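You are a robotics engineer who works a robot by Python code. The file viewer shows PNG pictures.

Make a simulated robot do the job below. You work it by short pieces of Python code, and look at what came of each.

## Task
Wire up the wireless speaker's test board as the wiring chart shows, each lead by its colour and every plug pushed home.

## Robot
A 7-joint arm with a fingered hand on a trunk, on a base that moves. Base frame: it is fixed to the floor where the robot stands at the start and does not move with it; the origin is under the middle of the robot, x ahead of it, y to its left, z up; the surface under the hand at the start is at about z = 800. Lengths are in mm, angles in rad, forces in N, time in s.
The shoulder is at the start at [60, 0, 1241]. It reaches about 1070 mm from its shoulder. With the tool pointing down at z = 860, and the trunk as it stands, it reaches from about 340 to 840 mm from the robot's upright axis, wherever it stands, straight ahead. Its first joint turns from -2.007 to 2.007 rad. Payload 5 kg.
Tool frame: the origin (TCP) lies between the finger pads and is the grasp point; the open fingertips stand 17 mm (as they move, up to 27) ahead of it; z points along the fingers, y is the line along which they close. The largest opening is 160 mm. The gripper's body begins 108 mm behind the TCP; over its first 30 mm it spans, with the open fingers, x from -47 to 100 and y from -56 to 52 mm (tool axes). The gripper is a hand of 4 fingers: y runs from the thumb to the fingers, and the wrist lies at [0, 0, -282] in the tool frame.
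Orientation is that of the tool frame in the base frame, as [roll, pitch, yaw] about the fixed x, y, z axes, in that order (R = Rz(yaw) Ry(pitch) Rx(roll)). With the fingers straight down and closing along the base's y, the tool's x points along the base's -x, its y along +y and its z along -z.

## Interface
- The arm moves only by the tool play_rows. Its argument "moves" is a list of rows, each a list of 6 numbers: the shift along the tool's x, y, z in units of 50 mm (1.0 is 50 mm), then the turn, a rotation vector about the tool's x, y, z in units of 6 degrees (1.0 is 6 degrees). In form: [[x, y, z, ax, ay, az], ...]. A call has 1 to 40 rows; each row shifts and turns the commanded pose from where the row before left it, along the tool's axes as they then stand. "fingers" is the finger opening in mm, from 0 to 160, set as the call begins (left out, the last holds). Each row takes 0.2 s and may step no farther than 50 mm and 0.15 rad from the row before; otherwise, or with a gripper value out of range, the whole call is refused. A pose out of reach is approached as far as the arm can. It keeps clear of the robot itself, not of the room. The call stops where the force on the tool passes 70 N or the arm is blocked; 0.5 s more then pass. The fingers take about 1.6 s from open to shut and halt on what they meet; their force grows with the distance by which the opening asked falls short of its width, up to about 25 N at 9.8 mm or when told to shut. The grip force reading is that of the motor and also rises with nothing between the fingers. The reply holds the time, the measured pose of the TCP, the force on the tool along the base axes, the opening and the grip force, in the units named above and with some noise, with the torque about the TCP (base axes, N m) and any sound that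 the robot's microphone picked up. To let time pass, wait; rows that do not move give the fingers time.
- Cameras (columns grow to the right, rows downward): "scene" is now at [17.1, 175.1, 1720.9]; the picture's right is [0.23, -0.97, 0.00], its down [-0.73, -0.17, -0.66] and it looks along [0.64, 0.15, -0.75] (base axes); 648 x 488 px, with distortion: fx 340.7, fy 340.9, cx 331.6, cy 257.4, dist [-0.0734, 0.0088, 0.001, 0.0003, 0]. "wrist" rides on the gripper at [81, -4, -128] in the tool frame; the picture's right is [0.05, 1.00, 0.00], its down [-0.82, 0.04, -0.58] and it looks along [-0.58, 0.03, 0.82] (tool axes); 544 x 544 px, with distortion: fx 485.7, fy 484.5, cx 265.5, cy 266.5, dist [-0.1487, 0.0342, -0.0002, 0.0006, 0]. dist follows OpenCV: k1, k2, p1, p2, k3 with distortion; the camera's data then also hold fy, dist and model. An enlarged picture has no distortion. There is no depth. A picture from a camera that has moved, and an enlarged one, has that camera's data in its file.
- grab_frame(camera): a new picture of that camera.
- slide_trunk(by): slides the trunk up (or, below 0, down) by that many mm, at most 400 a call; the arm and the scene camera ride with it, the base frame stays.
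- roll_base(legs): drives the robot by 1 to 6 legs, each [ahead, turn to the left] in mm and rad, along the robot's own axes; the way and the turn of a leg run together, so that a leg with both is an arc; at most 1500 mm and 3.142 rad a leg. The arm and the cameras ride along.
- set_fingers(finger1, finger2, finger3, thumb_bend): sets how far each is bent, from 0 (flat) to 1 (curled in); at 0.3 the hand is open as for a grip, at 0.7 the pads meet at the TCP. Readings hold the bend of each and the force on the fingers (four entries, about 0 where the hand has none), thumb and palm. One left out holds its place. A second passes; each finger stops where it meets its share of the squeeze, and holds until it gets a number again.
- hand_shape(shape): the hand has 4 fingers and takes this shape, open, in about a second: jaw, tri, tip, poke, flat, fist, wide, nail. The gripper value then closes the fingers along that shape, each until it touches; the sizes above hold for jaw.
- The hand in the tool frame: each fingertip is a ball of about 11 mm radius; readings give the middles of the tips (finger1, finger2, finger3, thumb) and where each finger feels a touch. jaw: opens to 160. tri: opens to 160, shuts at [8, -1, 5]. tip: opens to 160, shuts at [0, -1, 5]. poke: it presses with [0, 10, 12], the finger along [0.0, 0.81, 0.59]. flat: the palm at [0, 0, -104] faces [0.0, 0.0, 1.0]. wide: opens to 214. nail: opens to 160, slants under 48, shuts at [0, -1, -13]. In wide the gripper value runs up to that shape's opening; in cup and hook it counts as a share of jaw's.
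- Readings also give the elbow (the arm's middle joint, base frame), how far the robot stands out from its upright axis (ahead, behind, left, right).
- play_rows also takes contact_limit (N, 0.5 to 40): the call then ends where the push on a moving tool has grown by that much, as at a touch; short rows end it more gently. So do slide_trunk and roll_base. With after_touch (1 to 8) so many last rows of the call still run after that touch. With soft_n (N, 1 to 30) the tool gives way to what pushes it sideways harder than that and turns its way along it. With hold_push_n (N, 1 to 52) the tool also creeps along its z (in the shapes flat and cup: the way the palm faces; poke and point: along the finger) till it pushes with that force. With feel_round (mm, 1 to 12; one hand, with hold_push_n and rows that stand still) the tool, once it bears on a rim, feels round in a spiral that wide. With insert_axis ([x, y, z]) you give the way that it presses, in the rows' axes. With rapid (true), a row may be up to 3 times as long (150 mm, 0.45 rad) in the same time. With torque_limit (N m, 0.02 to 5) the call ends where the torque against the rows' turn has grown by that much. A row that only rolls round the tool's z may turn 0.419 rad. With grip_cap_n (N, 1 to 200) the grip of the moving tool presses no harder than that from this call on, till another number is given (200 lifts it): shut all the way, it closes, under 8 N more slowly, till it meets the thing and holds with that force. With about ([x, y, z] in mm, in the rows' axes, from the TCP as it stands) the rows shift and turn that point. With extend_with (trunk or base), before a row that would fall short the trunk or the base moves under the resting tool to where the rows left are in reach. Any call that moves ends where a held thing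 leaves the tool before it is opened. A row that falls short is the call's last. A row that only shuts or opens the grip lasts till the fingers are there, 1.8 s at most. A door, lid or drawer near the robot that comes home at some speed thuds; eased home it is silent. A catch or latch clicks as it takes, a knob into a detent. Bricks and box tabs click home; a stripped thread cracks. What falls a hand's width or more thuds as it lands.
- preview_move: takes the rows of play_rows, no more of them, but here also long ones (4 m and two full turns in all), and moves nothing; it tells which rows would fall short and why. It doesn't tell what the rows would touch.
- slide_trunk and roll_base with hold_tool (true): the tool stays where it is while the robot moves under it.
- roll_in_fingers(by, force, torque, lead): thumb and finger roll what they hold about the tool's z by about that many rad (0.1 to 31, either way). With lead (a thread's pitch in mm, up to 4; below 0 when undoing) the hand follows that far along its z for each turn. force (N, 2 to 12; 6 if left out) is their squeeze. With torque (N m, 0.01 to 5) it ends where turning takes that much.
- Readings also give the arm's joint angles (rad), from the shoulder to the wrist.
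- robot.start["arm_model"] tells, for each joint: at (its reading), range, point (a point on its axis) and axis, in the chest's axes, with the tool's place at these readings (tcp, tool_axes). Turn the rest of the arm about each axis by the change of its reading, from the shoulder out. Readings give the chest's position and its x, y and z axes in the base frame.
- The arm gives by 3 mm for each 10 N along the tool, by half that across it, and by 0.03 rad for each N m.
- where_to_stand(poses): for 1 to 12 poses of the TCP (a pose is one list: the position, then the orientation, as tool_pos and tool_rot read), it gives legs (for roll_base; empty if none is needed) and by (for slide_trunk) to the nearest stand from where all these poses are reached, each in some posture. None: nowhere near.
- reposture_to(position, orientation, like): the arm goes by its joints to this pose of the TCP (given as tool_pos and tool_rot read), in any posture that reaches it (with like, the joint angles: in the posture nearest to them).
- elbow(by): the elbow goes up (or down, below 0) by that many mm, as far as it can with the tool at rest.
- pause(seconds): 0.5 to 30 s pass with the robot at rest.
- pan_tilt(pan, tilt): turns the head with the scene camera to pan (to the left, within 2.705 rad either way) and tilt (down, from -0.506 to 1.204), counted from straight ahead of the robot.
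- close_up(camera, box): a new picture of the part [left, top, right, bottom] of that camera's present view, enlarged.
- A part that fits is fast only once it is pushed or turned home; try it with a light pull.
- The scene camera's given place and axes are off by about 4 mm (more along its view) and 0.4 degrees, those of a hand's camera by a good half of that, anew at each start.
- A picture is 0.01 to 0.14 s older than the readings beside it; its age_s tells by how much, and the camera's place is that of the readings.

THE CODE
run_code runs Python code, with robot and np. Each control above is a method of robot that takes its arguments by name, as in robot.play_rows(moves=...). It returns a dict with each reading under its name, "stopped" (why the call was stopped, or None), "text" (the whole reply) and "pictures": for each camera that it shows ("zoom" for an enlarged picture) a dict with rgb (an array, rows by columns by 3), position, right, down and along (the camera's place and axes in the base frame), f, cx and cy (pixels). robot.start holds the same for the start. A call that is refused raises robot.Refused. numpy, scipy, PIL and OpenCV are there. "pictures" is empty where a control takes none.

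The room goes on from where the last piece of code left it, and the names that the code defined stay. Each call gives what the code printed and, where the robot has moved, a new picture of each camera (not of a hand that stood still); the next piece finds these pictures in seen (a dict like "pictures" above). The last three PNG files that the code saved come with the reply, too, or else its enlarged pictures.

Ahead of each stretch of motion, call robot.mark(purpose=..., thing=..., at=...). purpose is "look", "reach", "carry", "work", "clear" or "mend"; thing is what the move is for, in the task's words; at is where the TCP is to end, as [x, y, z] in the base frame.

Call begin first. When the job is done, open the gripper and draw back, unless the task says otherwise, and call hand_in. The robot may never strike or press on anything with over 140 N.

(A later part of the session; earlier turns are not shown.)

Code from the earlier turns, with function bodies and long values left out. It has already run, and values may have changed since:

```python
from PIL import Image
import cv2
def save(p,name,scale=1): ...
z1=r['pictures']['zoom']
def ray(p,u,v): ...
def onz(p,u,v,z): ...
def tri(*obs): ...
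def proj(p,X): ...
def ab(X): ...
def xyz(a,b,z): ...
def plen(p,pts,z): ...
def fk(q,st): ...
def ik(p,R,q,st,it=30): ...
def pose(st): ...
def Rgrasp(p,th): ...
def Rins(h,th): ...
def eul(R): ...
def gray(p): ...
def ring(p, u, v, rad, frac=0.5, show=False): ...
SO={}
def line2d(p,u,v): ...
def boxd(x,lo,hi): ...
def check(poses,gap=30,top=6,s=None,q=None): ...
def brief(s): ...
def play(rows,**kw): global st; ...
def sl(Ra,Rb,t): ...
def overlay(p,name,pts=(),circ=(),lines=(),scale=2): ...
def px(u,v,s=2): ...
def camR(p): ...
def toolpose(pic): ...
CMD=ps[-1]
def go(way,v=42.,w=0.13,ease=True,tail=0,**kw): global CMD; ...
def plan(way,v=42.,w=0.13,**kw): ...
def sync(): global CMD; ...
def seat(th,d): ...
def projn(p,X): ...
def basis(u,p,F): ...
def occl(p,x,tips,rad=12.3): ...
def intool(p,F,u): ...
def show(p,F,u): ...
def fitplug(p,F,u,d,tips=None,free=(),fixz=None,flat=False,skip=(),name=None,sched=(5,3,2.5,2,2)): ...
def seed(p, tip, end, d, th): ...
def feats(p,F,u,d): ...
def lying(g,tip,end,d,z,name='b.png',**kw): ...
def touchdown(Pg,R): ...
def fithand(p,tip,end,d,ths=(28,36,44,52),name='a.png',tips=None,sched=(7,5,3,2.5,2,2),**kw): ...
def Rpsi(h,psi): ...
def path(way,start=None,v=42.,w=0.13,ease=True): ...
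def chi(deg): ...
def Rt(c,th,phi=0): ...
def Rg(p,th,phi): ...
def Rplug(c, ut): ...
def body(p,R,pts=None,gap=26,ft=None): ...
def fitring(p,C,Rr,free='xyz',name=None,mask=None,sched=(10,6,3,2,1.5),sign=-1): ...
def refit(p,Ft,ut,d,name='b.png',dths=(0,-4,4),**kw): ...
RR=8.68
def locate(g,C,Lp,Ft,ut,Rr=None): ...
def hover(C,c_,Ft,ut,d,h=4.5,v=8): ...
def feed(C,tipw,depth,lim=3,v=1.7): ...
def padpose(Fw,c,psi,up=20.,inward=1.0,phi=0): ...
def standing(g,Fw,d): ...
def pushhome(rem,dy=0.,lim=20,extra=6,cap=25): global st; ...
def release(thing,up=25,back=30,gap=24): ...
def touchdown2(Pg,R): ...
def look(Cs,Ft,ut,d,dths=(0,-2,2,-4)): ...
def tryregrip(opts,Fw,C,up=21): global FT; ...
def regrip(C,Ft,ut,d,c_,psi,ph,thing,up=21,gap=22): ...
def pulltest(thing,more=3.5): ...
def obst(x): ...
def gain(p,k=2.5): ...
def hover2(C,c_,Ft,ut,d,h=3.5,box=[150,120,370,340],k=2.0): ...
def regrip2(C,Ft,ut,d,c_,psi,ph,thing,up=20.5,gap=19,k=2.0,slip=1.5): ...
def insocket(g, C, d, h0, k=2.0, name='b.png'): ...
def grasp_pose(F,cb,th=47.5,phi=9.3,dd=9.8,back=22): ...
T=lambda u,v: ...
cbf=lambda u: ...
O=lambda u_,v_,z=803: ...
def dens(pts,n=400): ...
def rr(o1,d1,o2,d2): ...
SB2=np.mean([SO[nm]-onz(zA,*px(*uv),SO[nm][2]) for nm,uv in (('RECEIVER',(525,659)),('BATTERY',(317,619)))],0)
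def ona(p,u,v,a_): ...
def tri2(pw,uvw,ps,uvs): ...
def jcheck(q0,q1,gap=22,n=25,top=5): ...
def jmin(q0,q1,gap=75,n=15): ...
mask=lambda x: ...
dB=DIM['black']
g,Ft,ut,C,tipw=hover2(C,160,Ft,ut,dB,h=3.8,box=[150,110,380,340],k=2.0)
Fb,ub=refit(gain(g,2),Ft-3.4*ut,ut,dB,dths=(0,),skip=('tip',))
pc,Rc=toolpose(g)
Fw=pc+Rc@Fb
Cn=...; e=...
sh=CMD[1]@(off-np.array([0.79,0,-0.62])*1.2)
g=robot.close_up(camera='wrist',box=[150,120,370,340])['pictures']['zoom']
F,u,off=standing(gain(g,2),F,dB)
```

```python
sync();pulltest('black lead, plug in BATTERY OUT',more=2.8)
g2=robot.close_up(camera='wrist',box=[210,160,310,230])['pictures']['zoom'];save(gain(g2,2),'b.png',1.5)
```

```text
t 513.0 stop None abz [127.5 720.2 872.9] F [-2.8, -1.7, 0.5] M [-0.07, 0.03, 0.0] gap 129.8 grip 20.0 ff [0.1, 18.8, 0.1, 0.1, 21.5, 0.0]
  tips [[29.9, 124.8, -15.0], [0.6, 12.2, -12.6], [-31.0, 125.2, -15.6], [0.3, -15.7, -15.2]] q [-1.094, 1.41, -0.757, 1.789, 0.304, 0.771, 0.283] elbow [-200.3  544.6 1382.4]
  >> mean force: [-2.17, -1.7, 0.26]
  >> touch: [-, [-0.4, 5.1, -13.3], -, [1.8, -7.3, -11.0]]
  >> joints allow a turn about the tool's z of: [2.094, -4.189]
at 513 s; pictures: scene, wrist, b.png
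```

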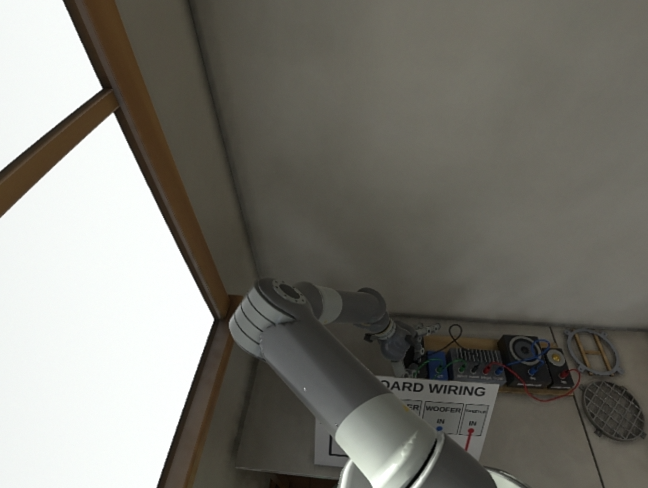

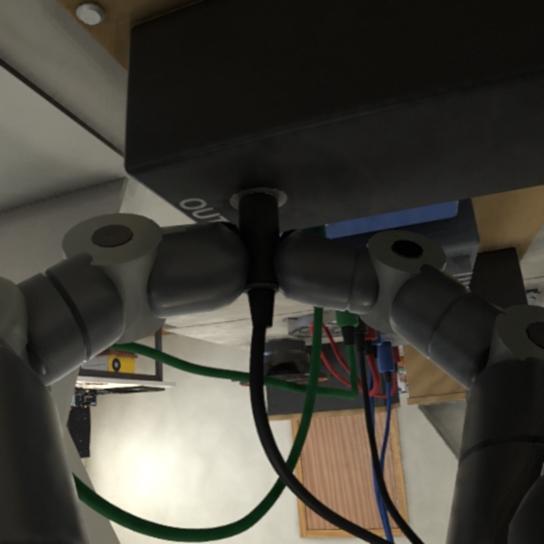

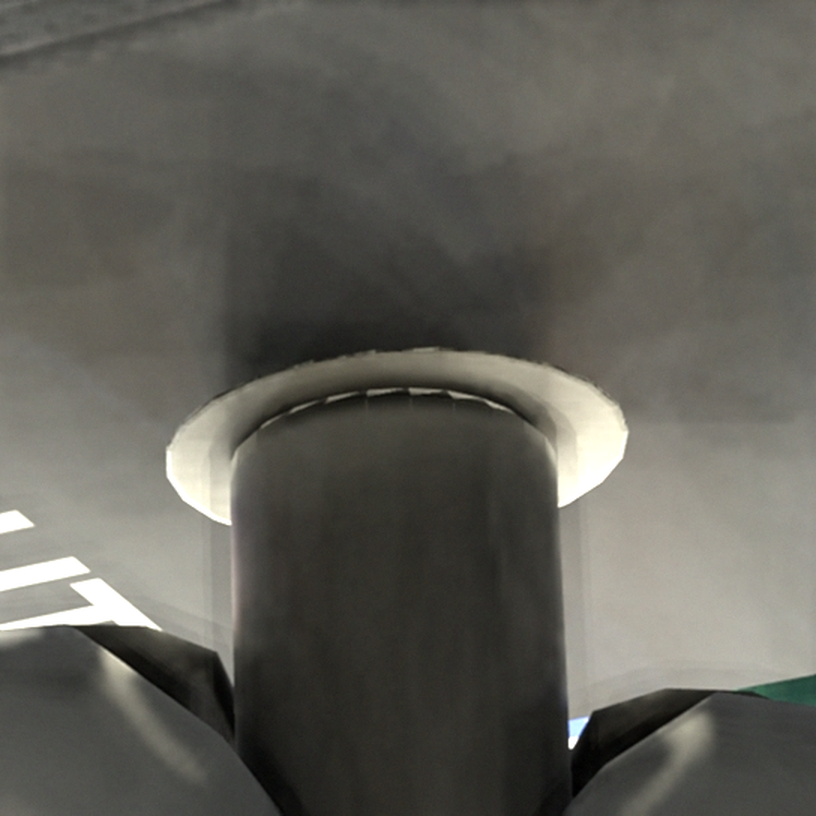

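```python
go([(CMD[0]+[0,0,2.0],CMD[1])],v=3,ease=False,tail=2)
g2=robot.close_up(camera='wrist',box=[210,160,310,230])['pictures']['zoom'];save(gain(g2,2),'b.png',1.5)
```

```text
t 513.7 stop None abz [128.3 718.7 872.6] F [-1.5, -0.1, -2.5] M [-0.06, 0.04, 0.03] gap 129.8 grip 19.1 ff [0.1, 18.3, 0.0, 0.2, 20.1, 0.0]
  tips [[29.9, 124.8, -15.0], [0.6, 12.2, -12.6], [-31.0, 125.2, -15.6], [0.3, -15.7, -15.2]] q [-1.096, 1.408, -0.759, 1.792, 0.304, 0.771, 0.283] elbow [-198.9  538.6 1383.2]
  >> mean force: [-1.6, -0.49, -3.3]
  >> touch: [-, [0.5, 5.6, -13.1], -, [2.5, -6.6, -12.7]]
  >> joints allow a turn about the tool's z of: [2.094, -4.189]
at 514 s; pictures: scene, wrist, b.png
```

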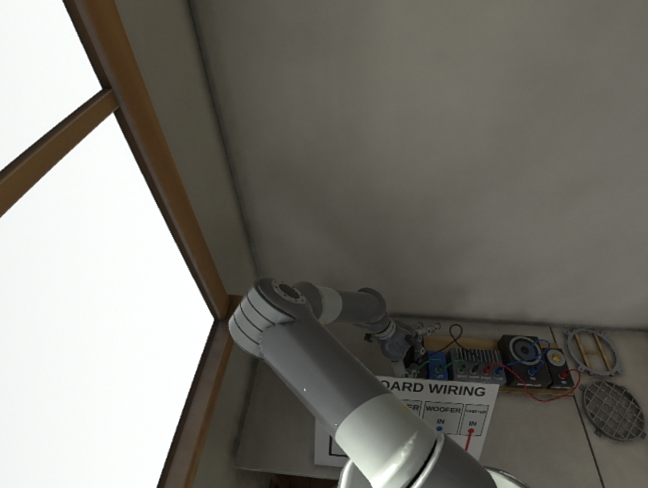

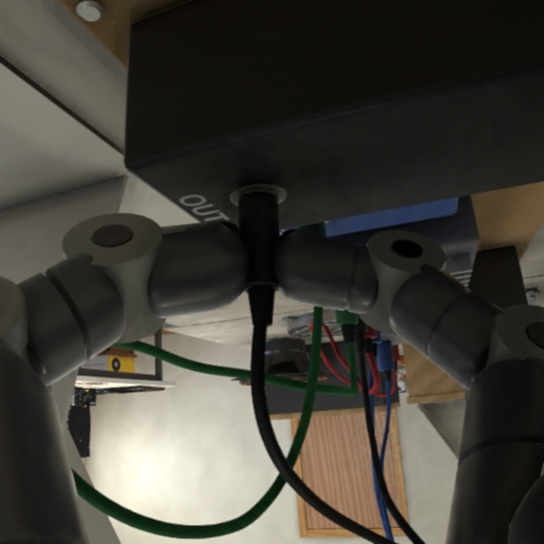

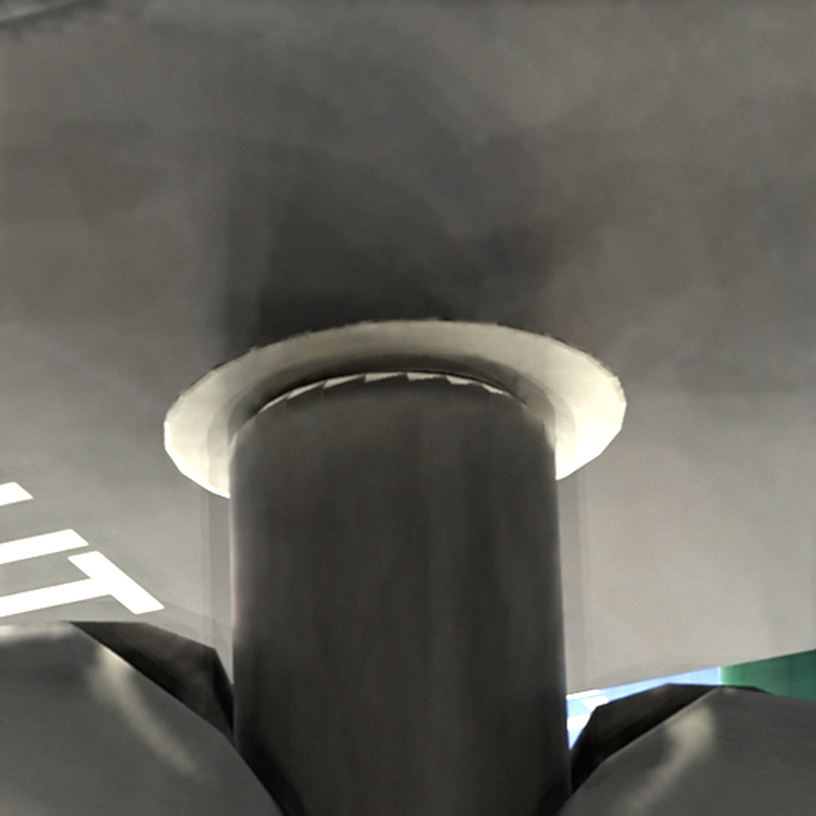

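```python
robot.mark(purpose='work',thing='black lead, press plug in BATTERY OUT home',at=(CMD[0]+[0,0,-4]).tolist())
go([(CMD[0]+[0,0,-10],CMD[1])],v=2,ease=False,contact_limit=13)
sync();P1,R1=CMD
robot.mark(purpose='clear',thing='black lead, plug in BATTERY OUT',at=xyz(-20,760,1040).tolist())
play([[0]*6],fingers=24)
g3=robot.close_up(camera='wrist',box=[210,160,310,230])['pictures']['zoom'];save(gain(g3,2),'b.png',1.5)
z=robot.close_up(camera='scene',box=[370,300,520,410])['pictures']['zoom'];save(gain(z,1.6),'a.png',1.5)
```

```text
t 515.7 stop stopped in row 6: the force on the tool changed by as much as was asked; the commanded pose now lies on the row's line, as far along as the tool got abz [127.7 719.7 872.1] F [-1.5, 0.0, 3.1] M [0.04, 0.04, 0.03] gap 129.7 grip 22.4 ff [0.1, 21.8, 0.0, 0.0, 23.1, 0.0]
  tips [[29.9, 124.8, -15.0], [0.6, 12.2, -12.6], [-31.0, 125.2, -15.6], [0.3, -15.7, -15.2]] q [-1.093, 1.41, -0.756, 1.791, 0.305, 0.768, 0.284] elbow [-198.8  545.6 1382.7]
  >> touch: [-, [-0.2, 5.5, -13.4], -, [1.8, -6.9, -10.9]]
  >> joints allow a turn about the tool's z of: [2.094, -4.189]
  >> stopped in row 6: the force on the tool changed by as much as was asked; the commanded pose now lies on the row's line, as far along as the tool got
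t 516.8 stop None abz [127.4 719.8 871.1] F [-0.3, 0.0, -0.4] M [-0.01, -0.02, 0.02] gap 22.2 grip 0.0 ff [0.0, 0.0, 0.1, 0.0, 0.0, 0.1]
  tips [[29.9, 124.8, -15.0], [-0.6, 22.8, -12.5], [-30.9, 123.0, -13.3], [0.1, -25.3, -14.3]] q [-1.093, 1.414, -0.756, 1.785, 0.304, 0.77, 0.286] elbow [-198.   541.5 1381.1]
  >> mean force: [-0.47, -0.19, 1.53]
  >> joints allow a turn about the tool's z of: [2.094, -4.189]
at 517 s; pictures: scene, wrist, b.png, a.png
```

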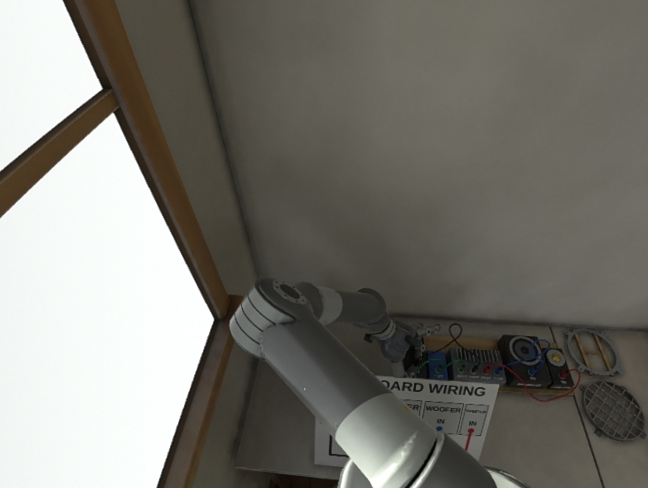

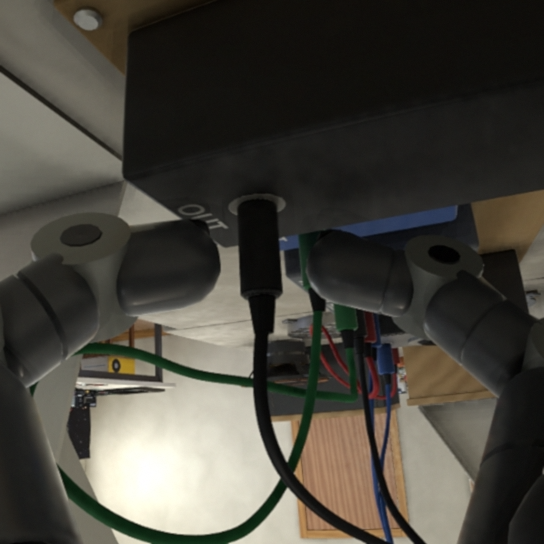

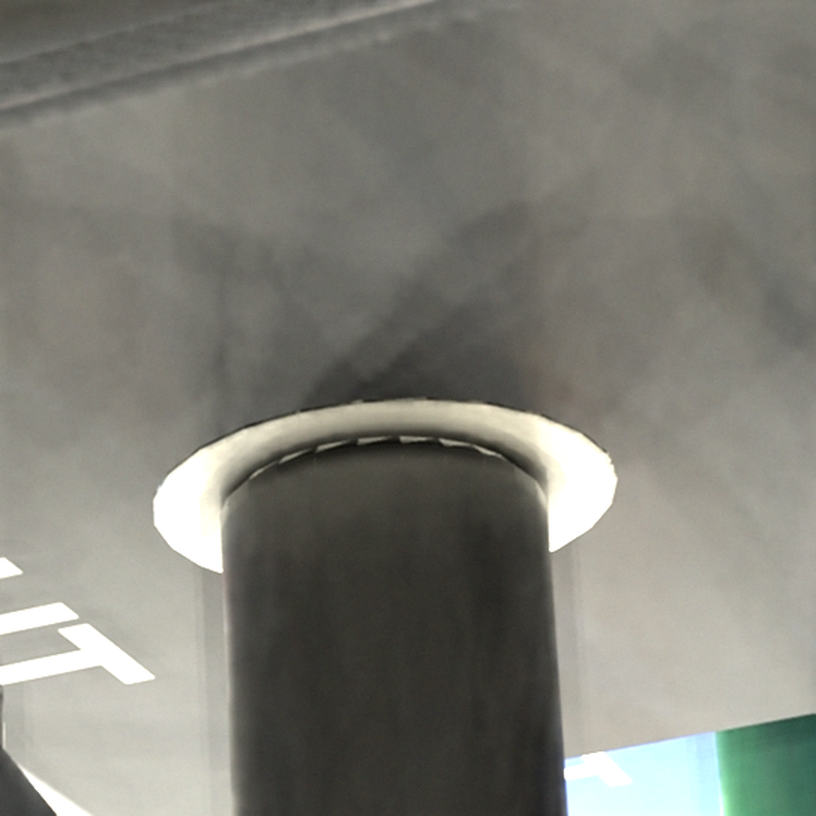

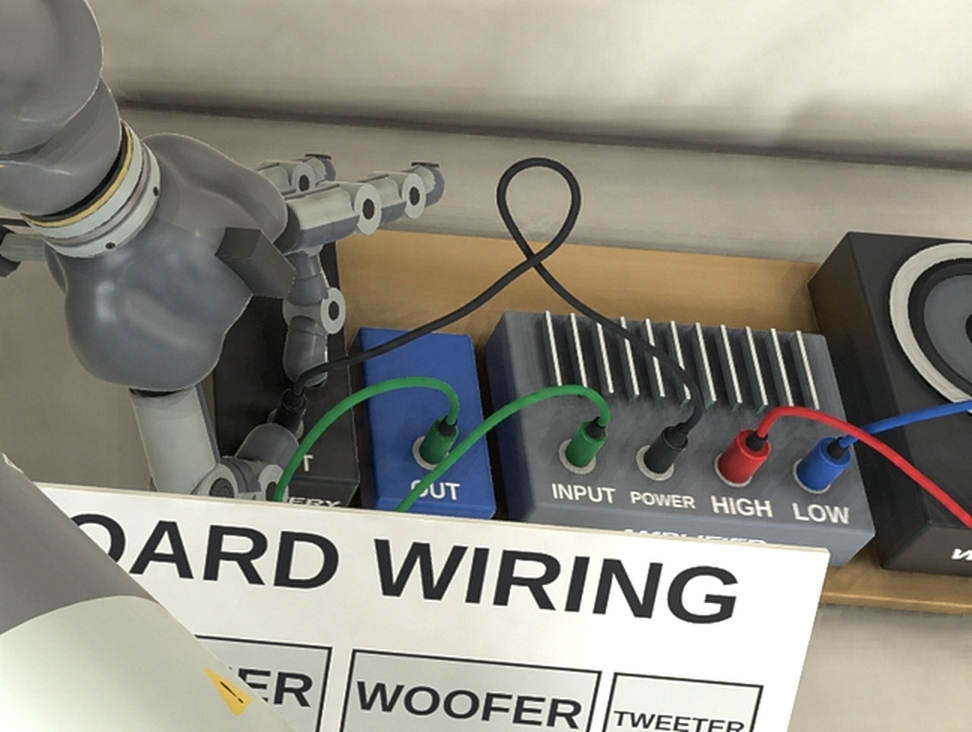

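```python
sync();P1,R1=CMD;FT=None
way=[(P1+xyz(-38,12,16),R1),(xyz(40,750,935),Rt(161,-33,4)),(xyz(20,752,1010),Rt(165,-24,0))]
q=plan(way,gap=24,top=5)
go(way[:1],v=22)
go(way[1:],v=34,fingers=70)
z=robot.close_up(camera='scene',box=[385,300,600,420])['pictures']['zoom'];save(gain(z,1.6),'a.png',2)
```

```text
6 rows; ikerr 0.0001 q [-1.14, 0.99, -0.79, 1.87, 0.19, 0.93, 0.05] elbow [-170.4  504.  1537. ]
   [((12.5, 0), ('th', 'bat')), ((15.7, 0), ('thm', 'bat')), ((15.8, 0), ('f2', 'bat')), ((21.4, 0), ('f1', 'bat')), ((27.2, 0), ('f2m', 'bat'))]
t 518.0 stop None abz [ 90.5 733.4 886.6] F [0.0, -0.1, 0.6] M [-0.01, 0.0, -0.02] gap 22.5 grip 0.0 ff [0.1, 0.0, 0.0, 0.1, 0.1, 0.0]
  tips [[29.9, 124.8, -15.0], [-0.6, 22.8, -12.5], [-30.9, 123.0, -13.3], [0.1, -25.3, -14.3]] q [-1.14, 1.393, -0.775, 1.735, 0.25, 0.88, 0.305] elbow [-209.8  526.4 1391.8]
  >> joints allow a turn about the tool's z of: [2.094, -4.189]
t 519.8 stop None abz [  21.8  752.2 1011.7] F [0.4, -0.4, 0.7] M [0.0, -0.02, -0.01] gap 70.5 grip 0.0 ff [0.0, 0.1, 0.0, 0.1, 0.0, 0.0]
  tips [[29.9, 124.8, -15.0], [-0.3, 46.3, 5.2], [-30.9, 123.0, -13.3], [-0.2, -47.7, 2.7]] q [-1.134, 0.993, -0.796, 1.864, 0.192, 0.935, 0.042] elbow [-170.5  506.8 1539.3]
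  >> joints allow a turn about the tool's z of: [3.84, -3.84]
at 520 s; pictures: scene, wrist, a.png
```

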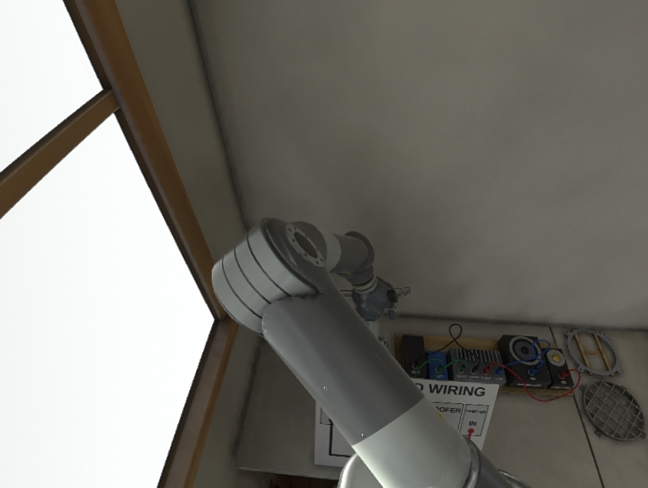

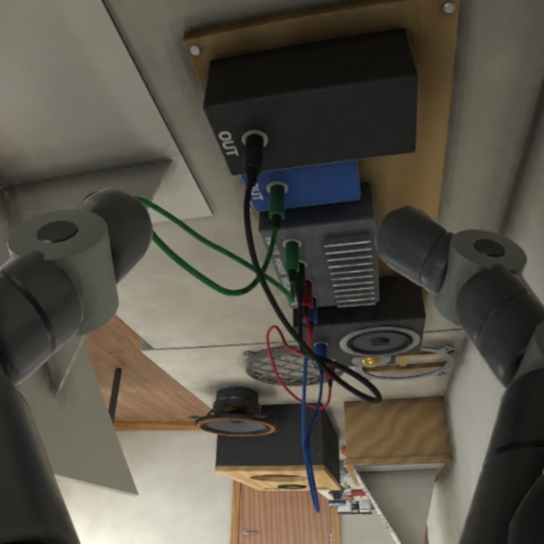

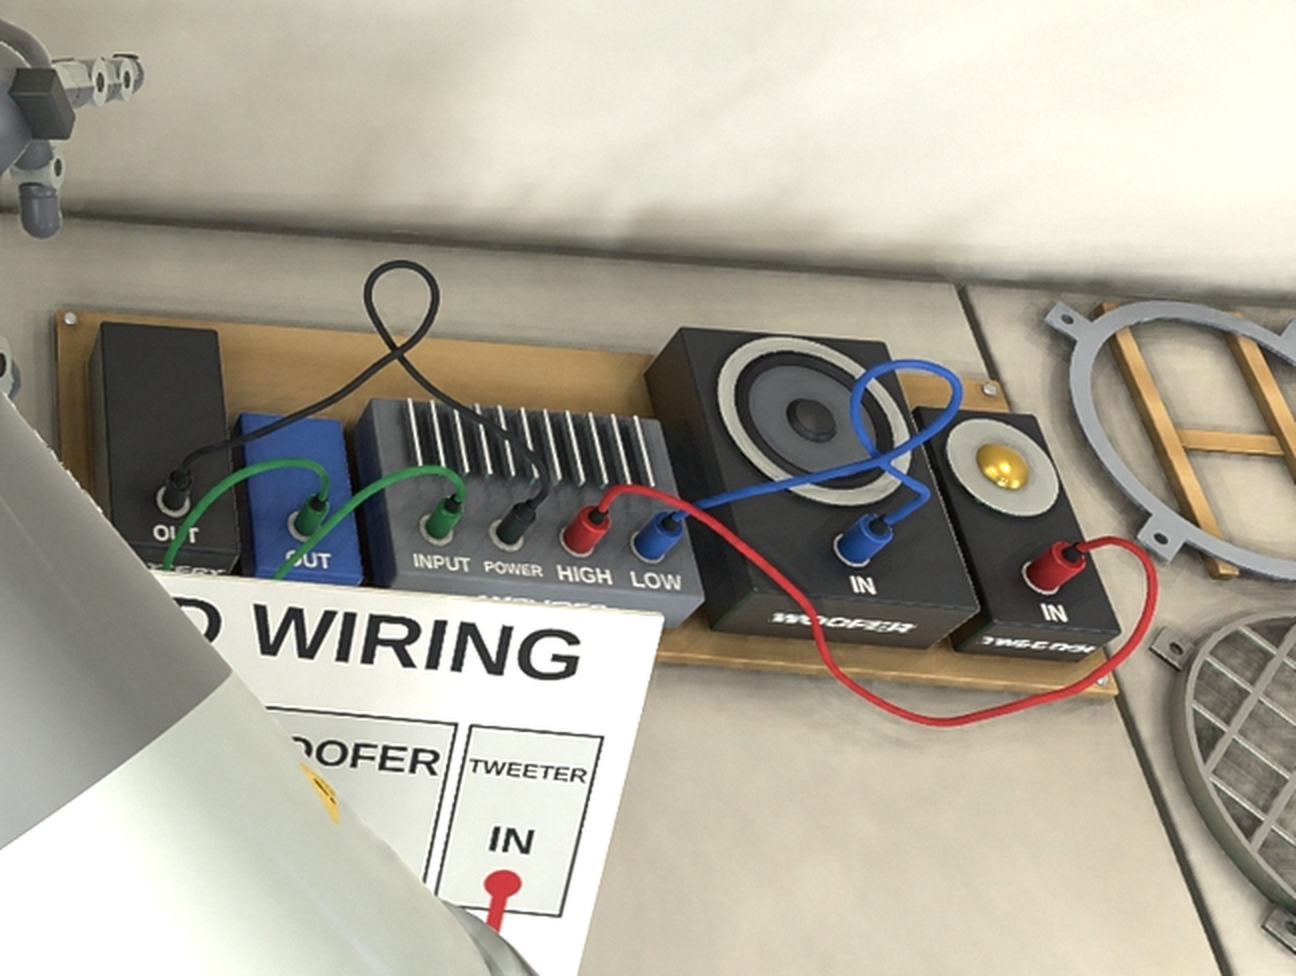

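```python
sc=robot.grab_frame(camera='scene')['pictures']['scene']
tiles=[]
for nm in ('BATTERY','RECEIVER','INPUT','POWER','HIGH','LOW','WOOFER','TWEETER'):
    c=projn(sc,SO[nm]-SB2+[0,0,12])[0];gq=robot.close_up(camera='scene',box=[int(c[0]-14),int(c[1]-11),int(c[0]+14),int(c[1]+10)])['pictures']['zoom']
    tiles.append(cv2.resize(np.asarray(gain(gq,1.8)['rgb']).astype(np.uint8),(400,300)))
Image.fromarray(np.vstack([np.hstack(tiles[:4]),np.hstack(tiles[4:])])).save('a.png')
gq=robot.close_up(camera='wrist',box=[200,110,390,300])['pictures']['zoom'];save(gain(gq,1.6),'b.png',2)
save(gain(z1,1.2),'c.png',1.5)
```

```text
at 520 s; pictures: a.png, b.png, c.png
```

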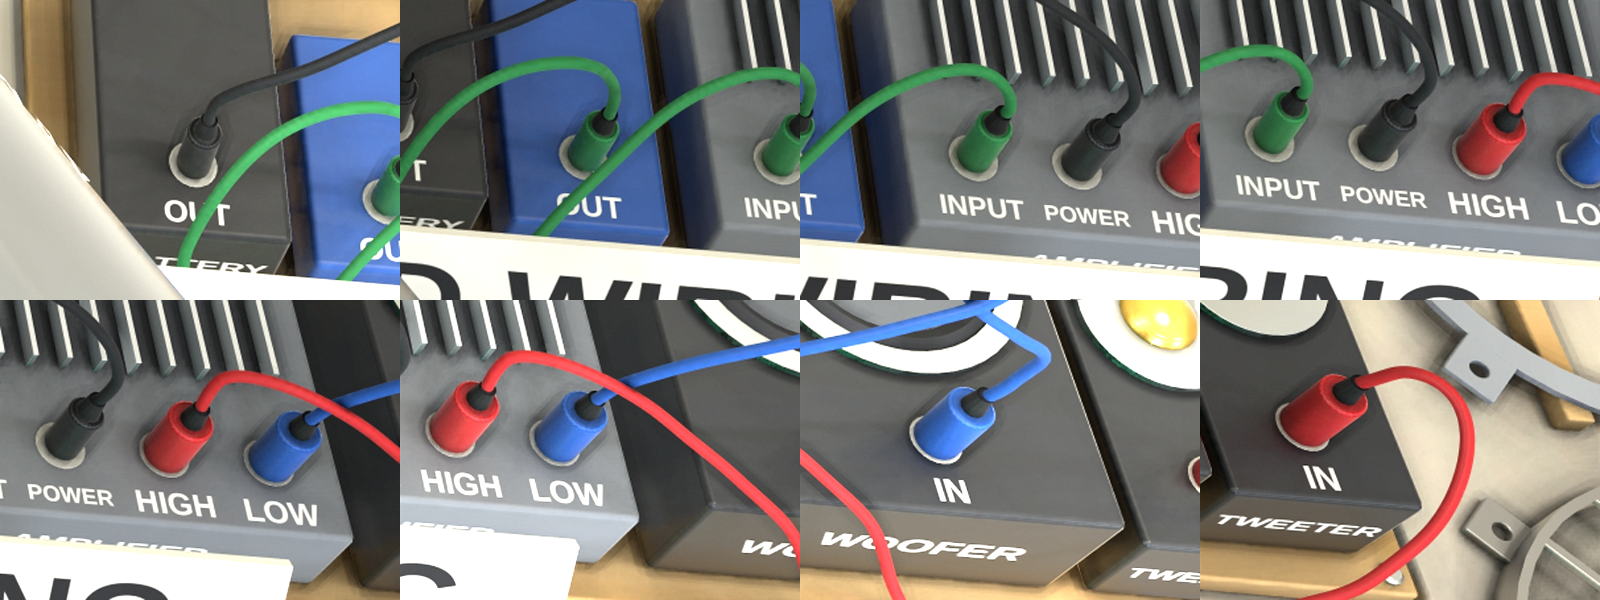

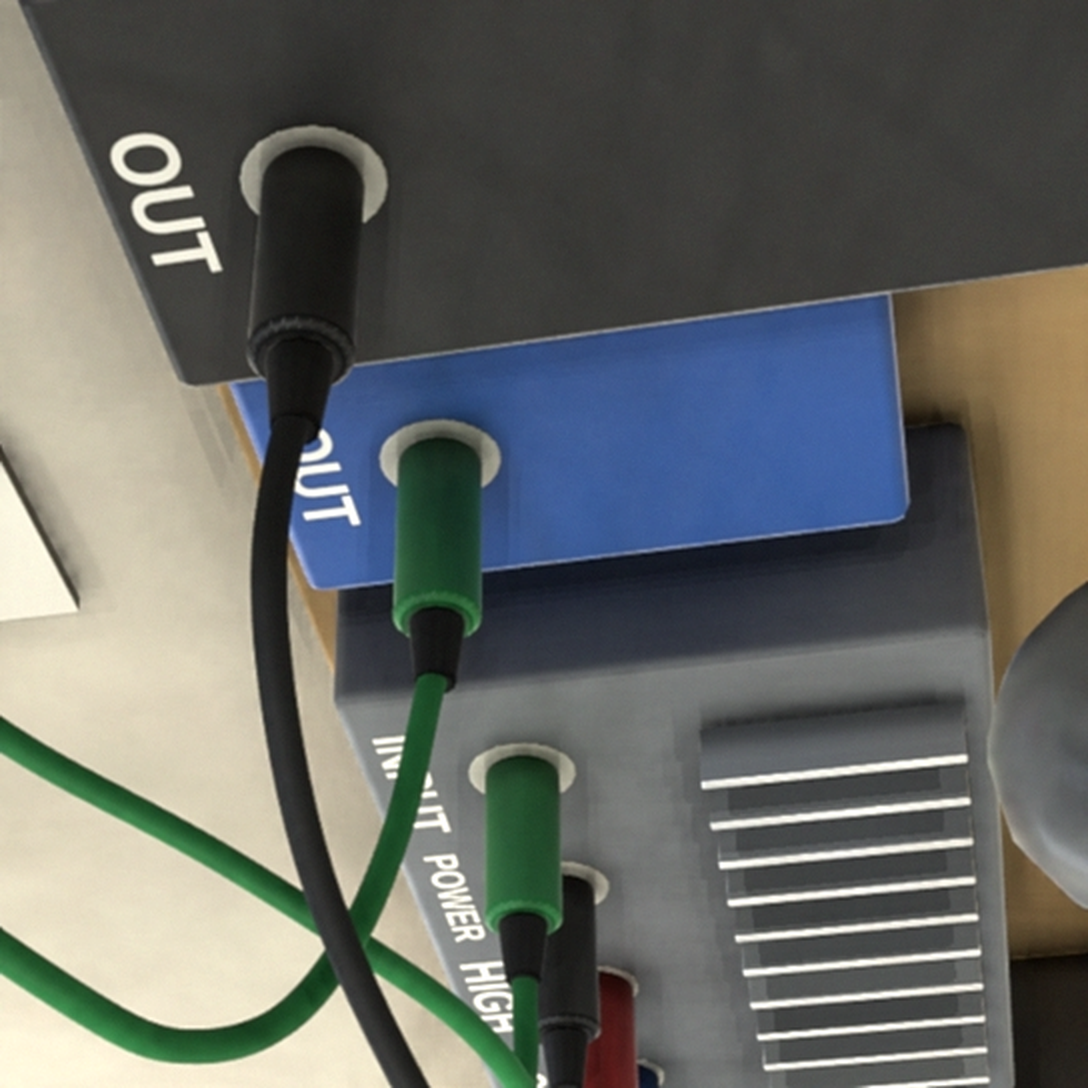

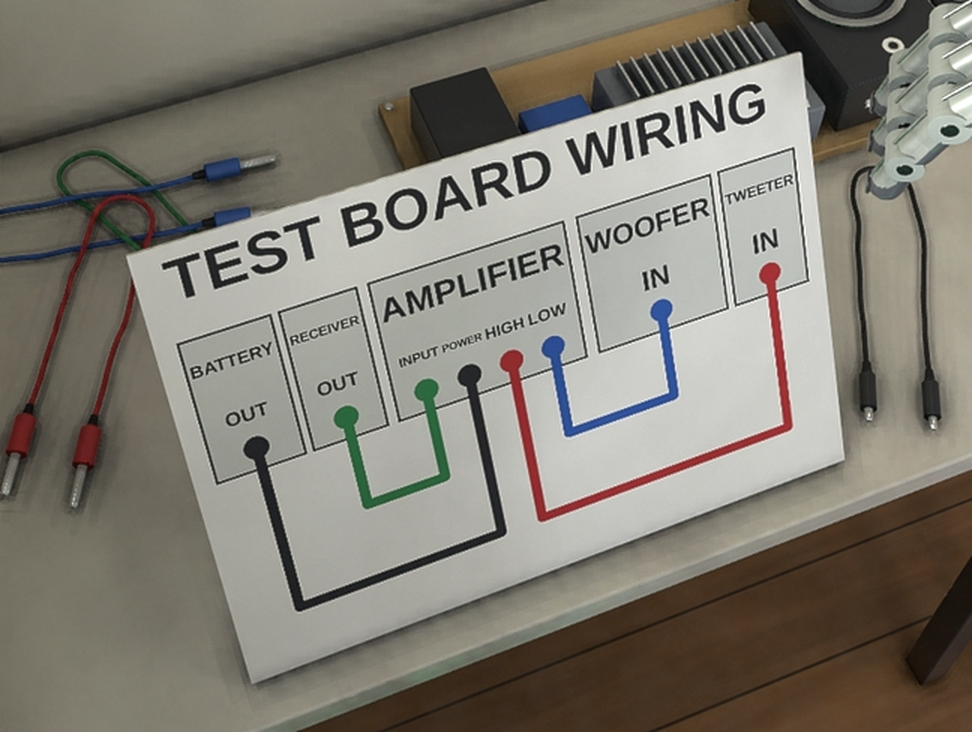

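Request:
hand_in()

```text
Handed in.
```

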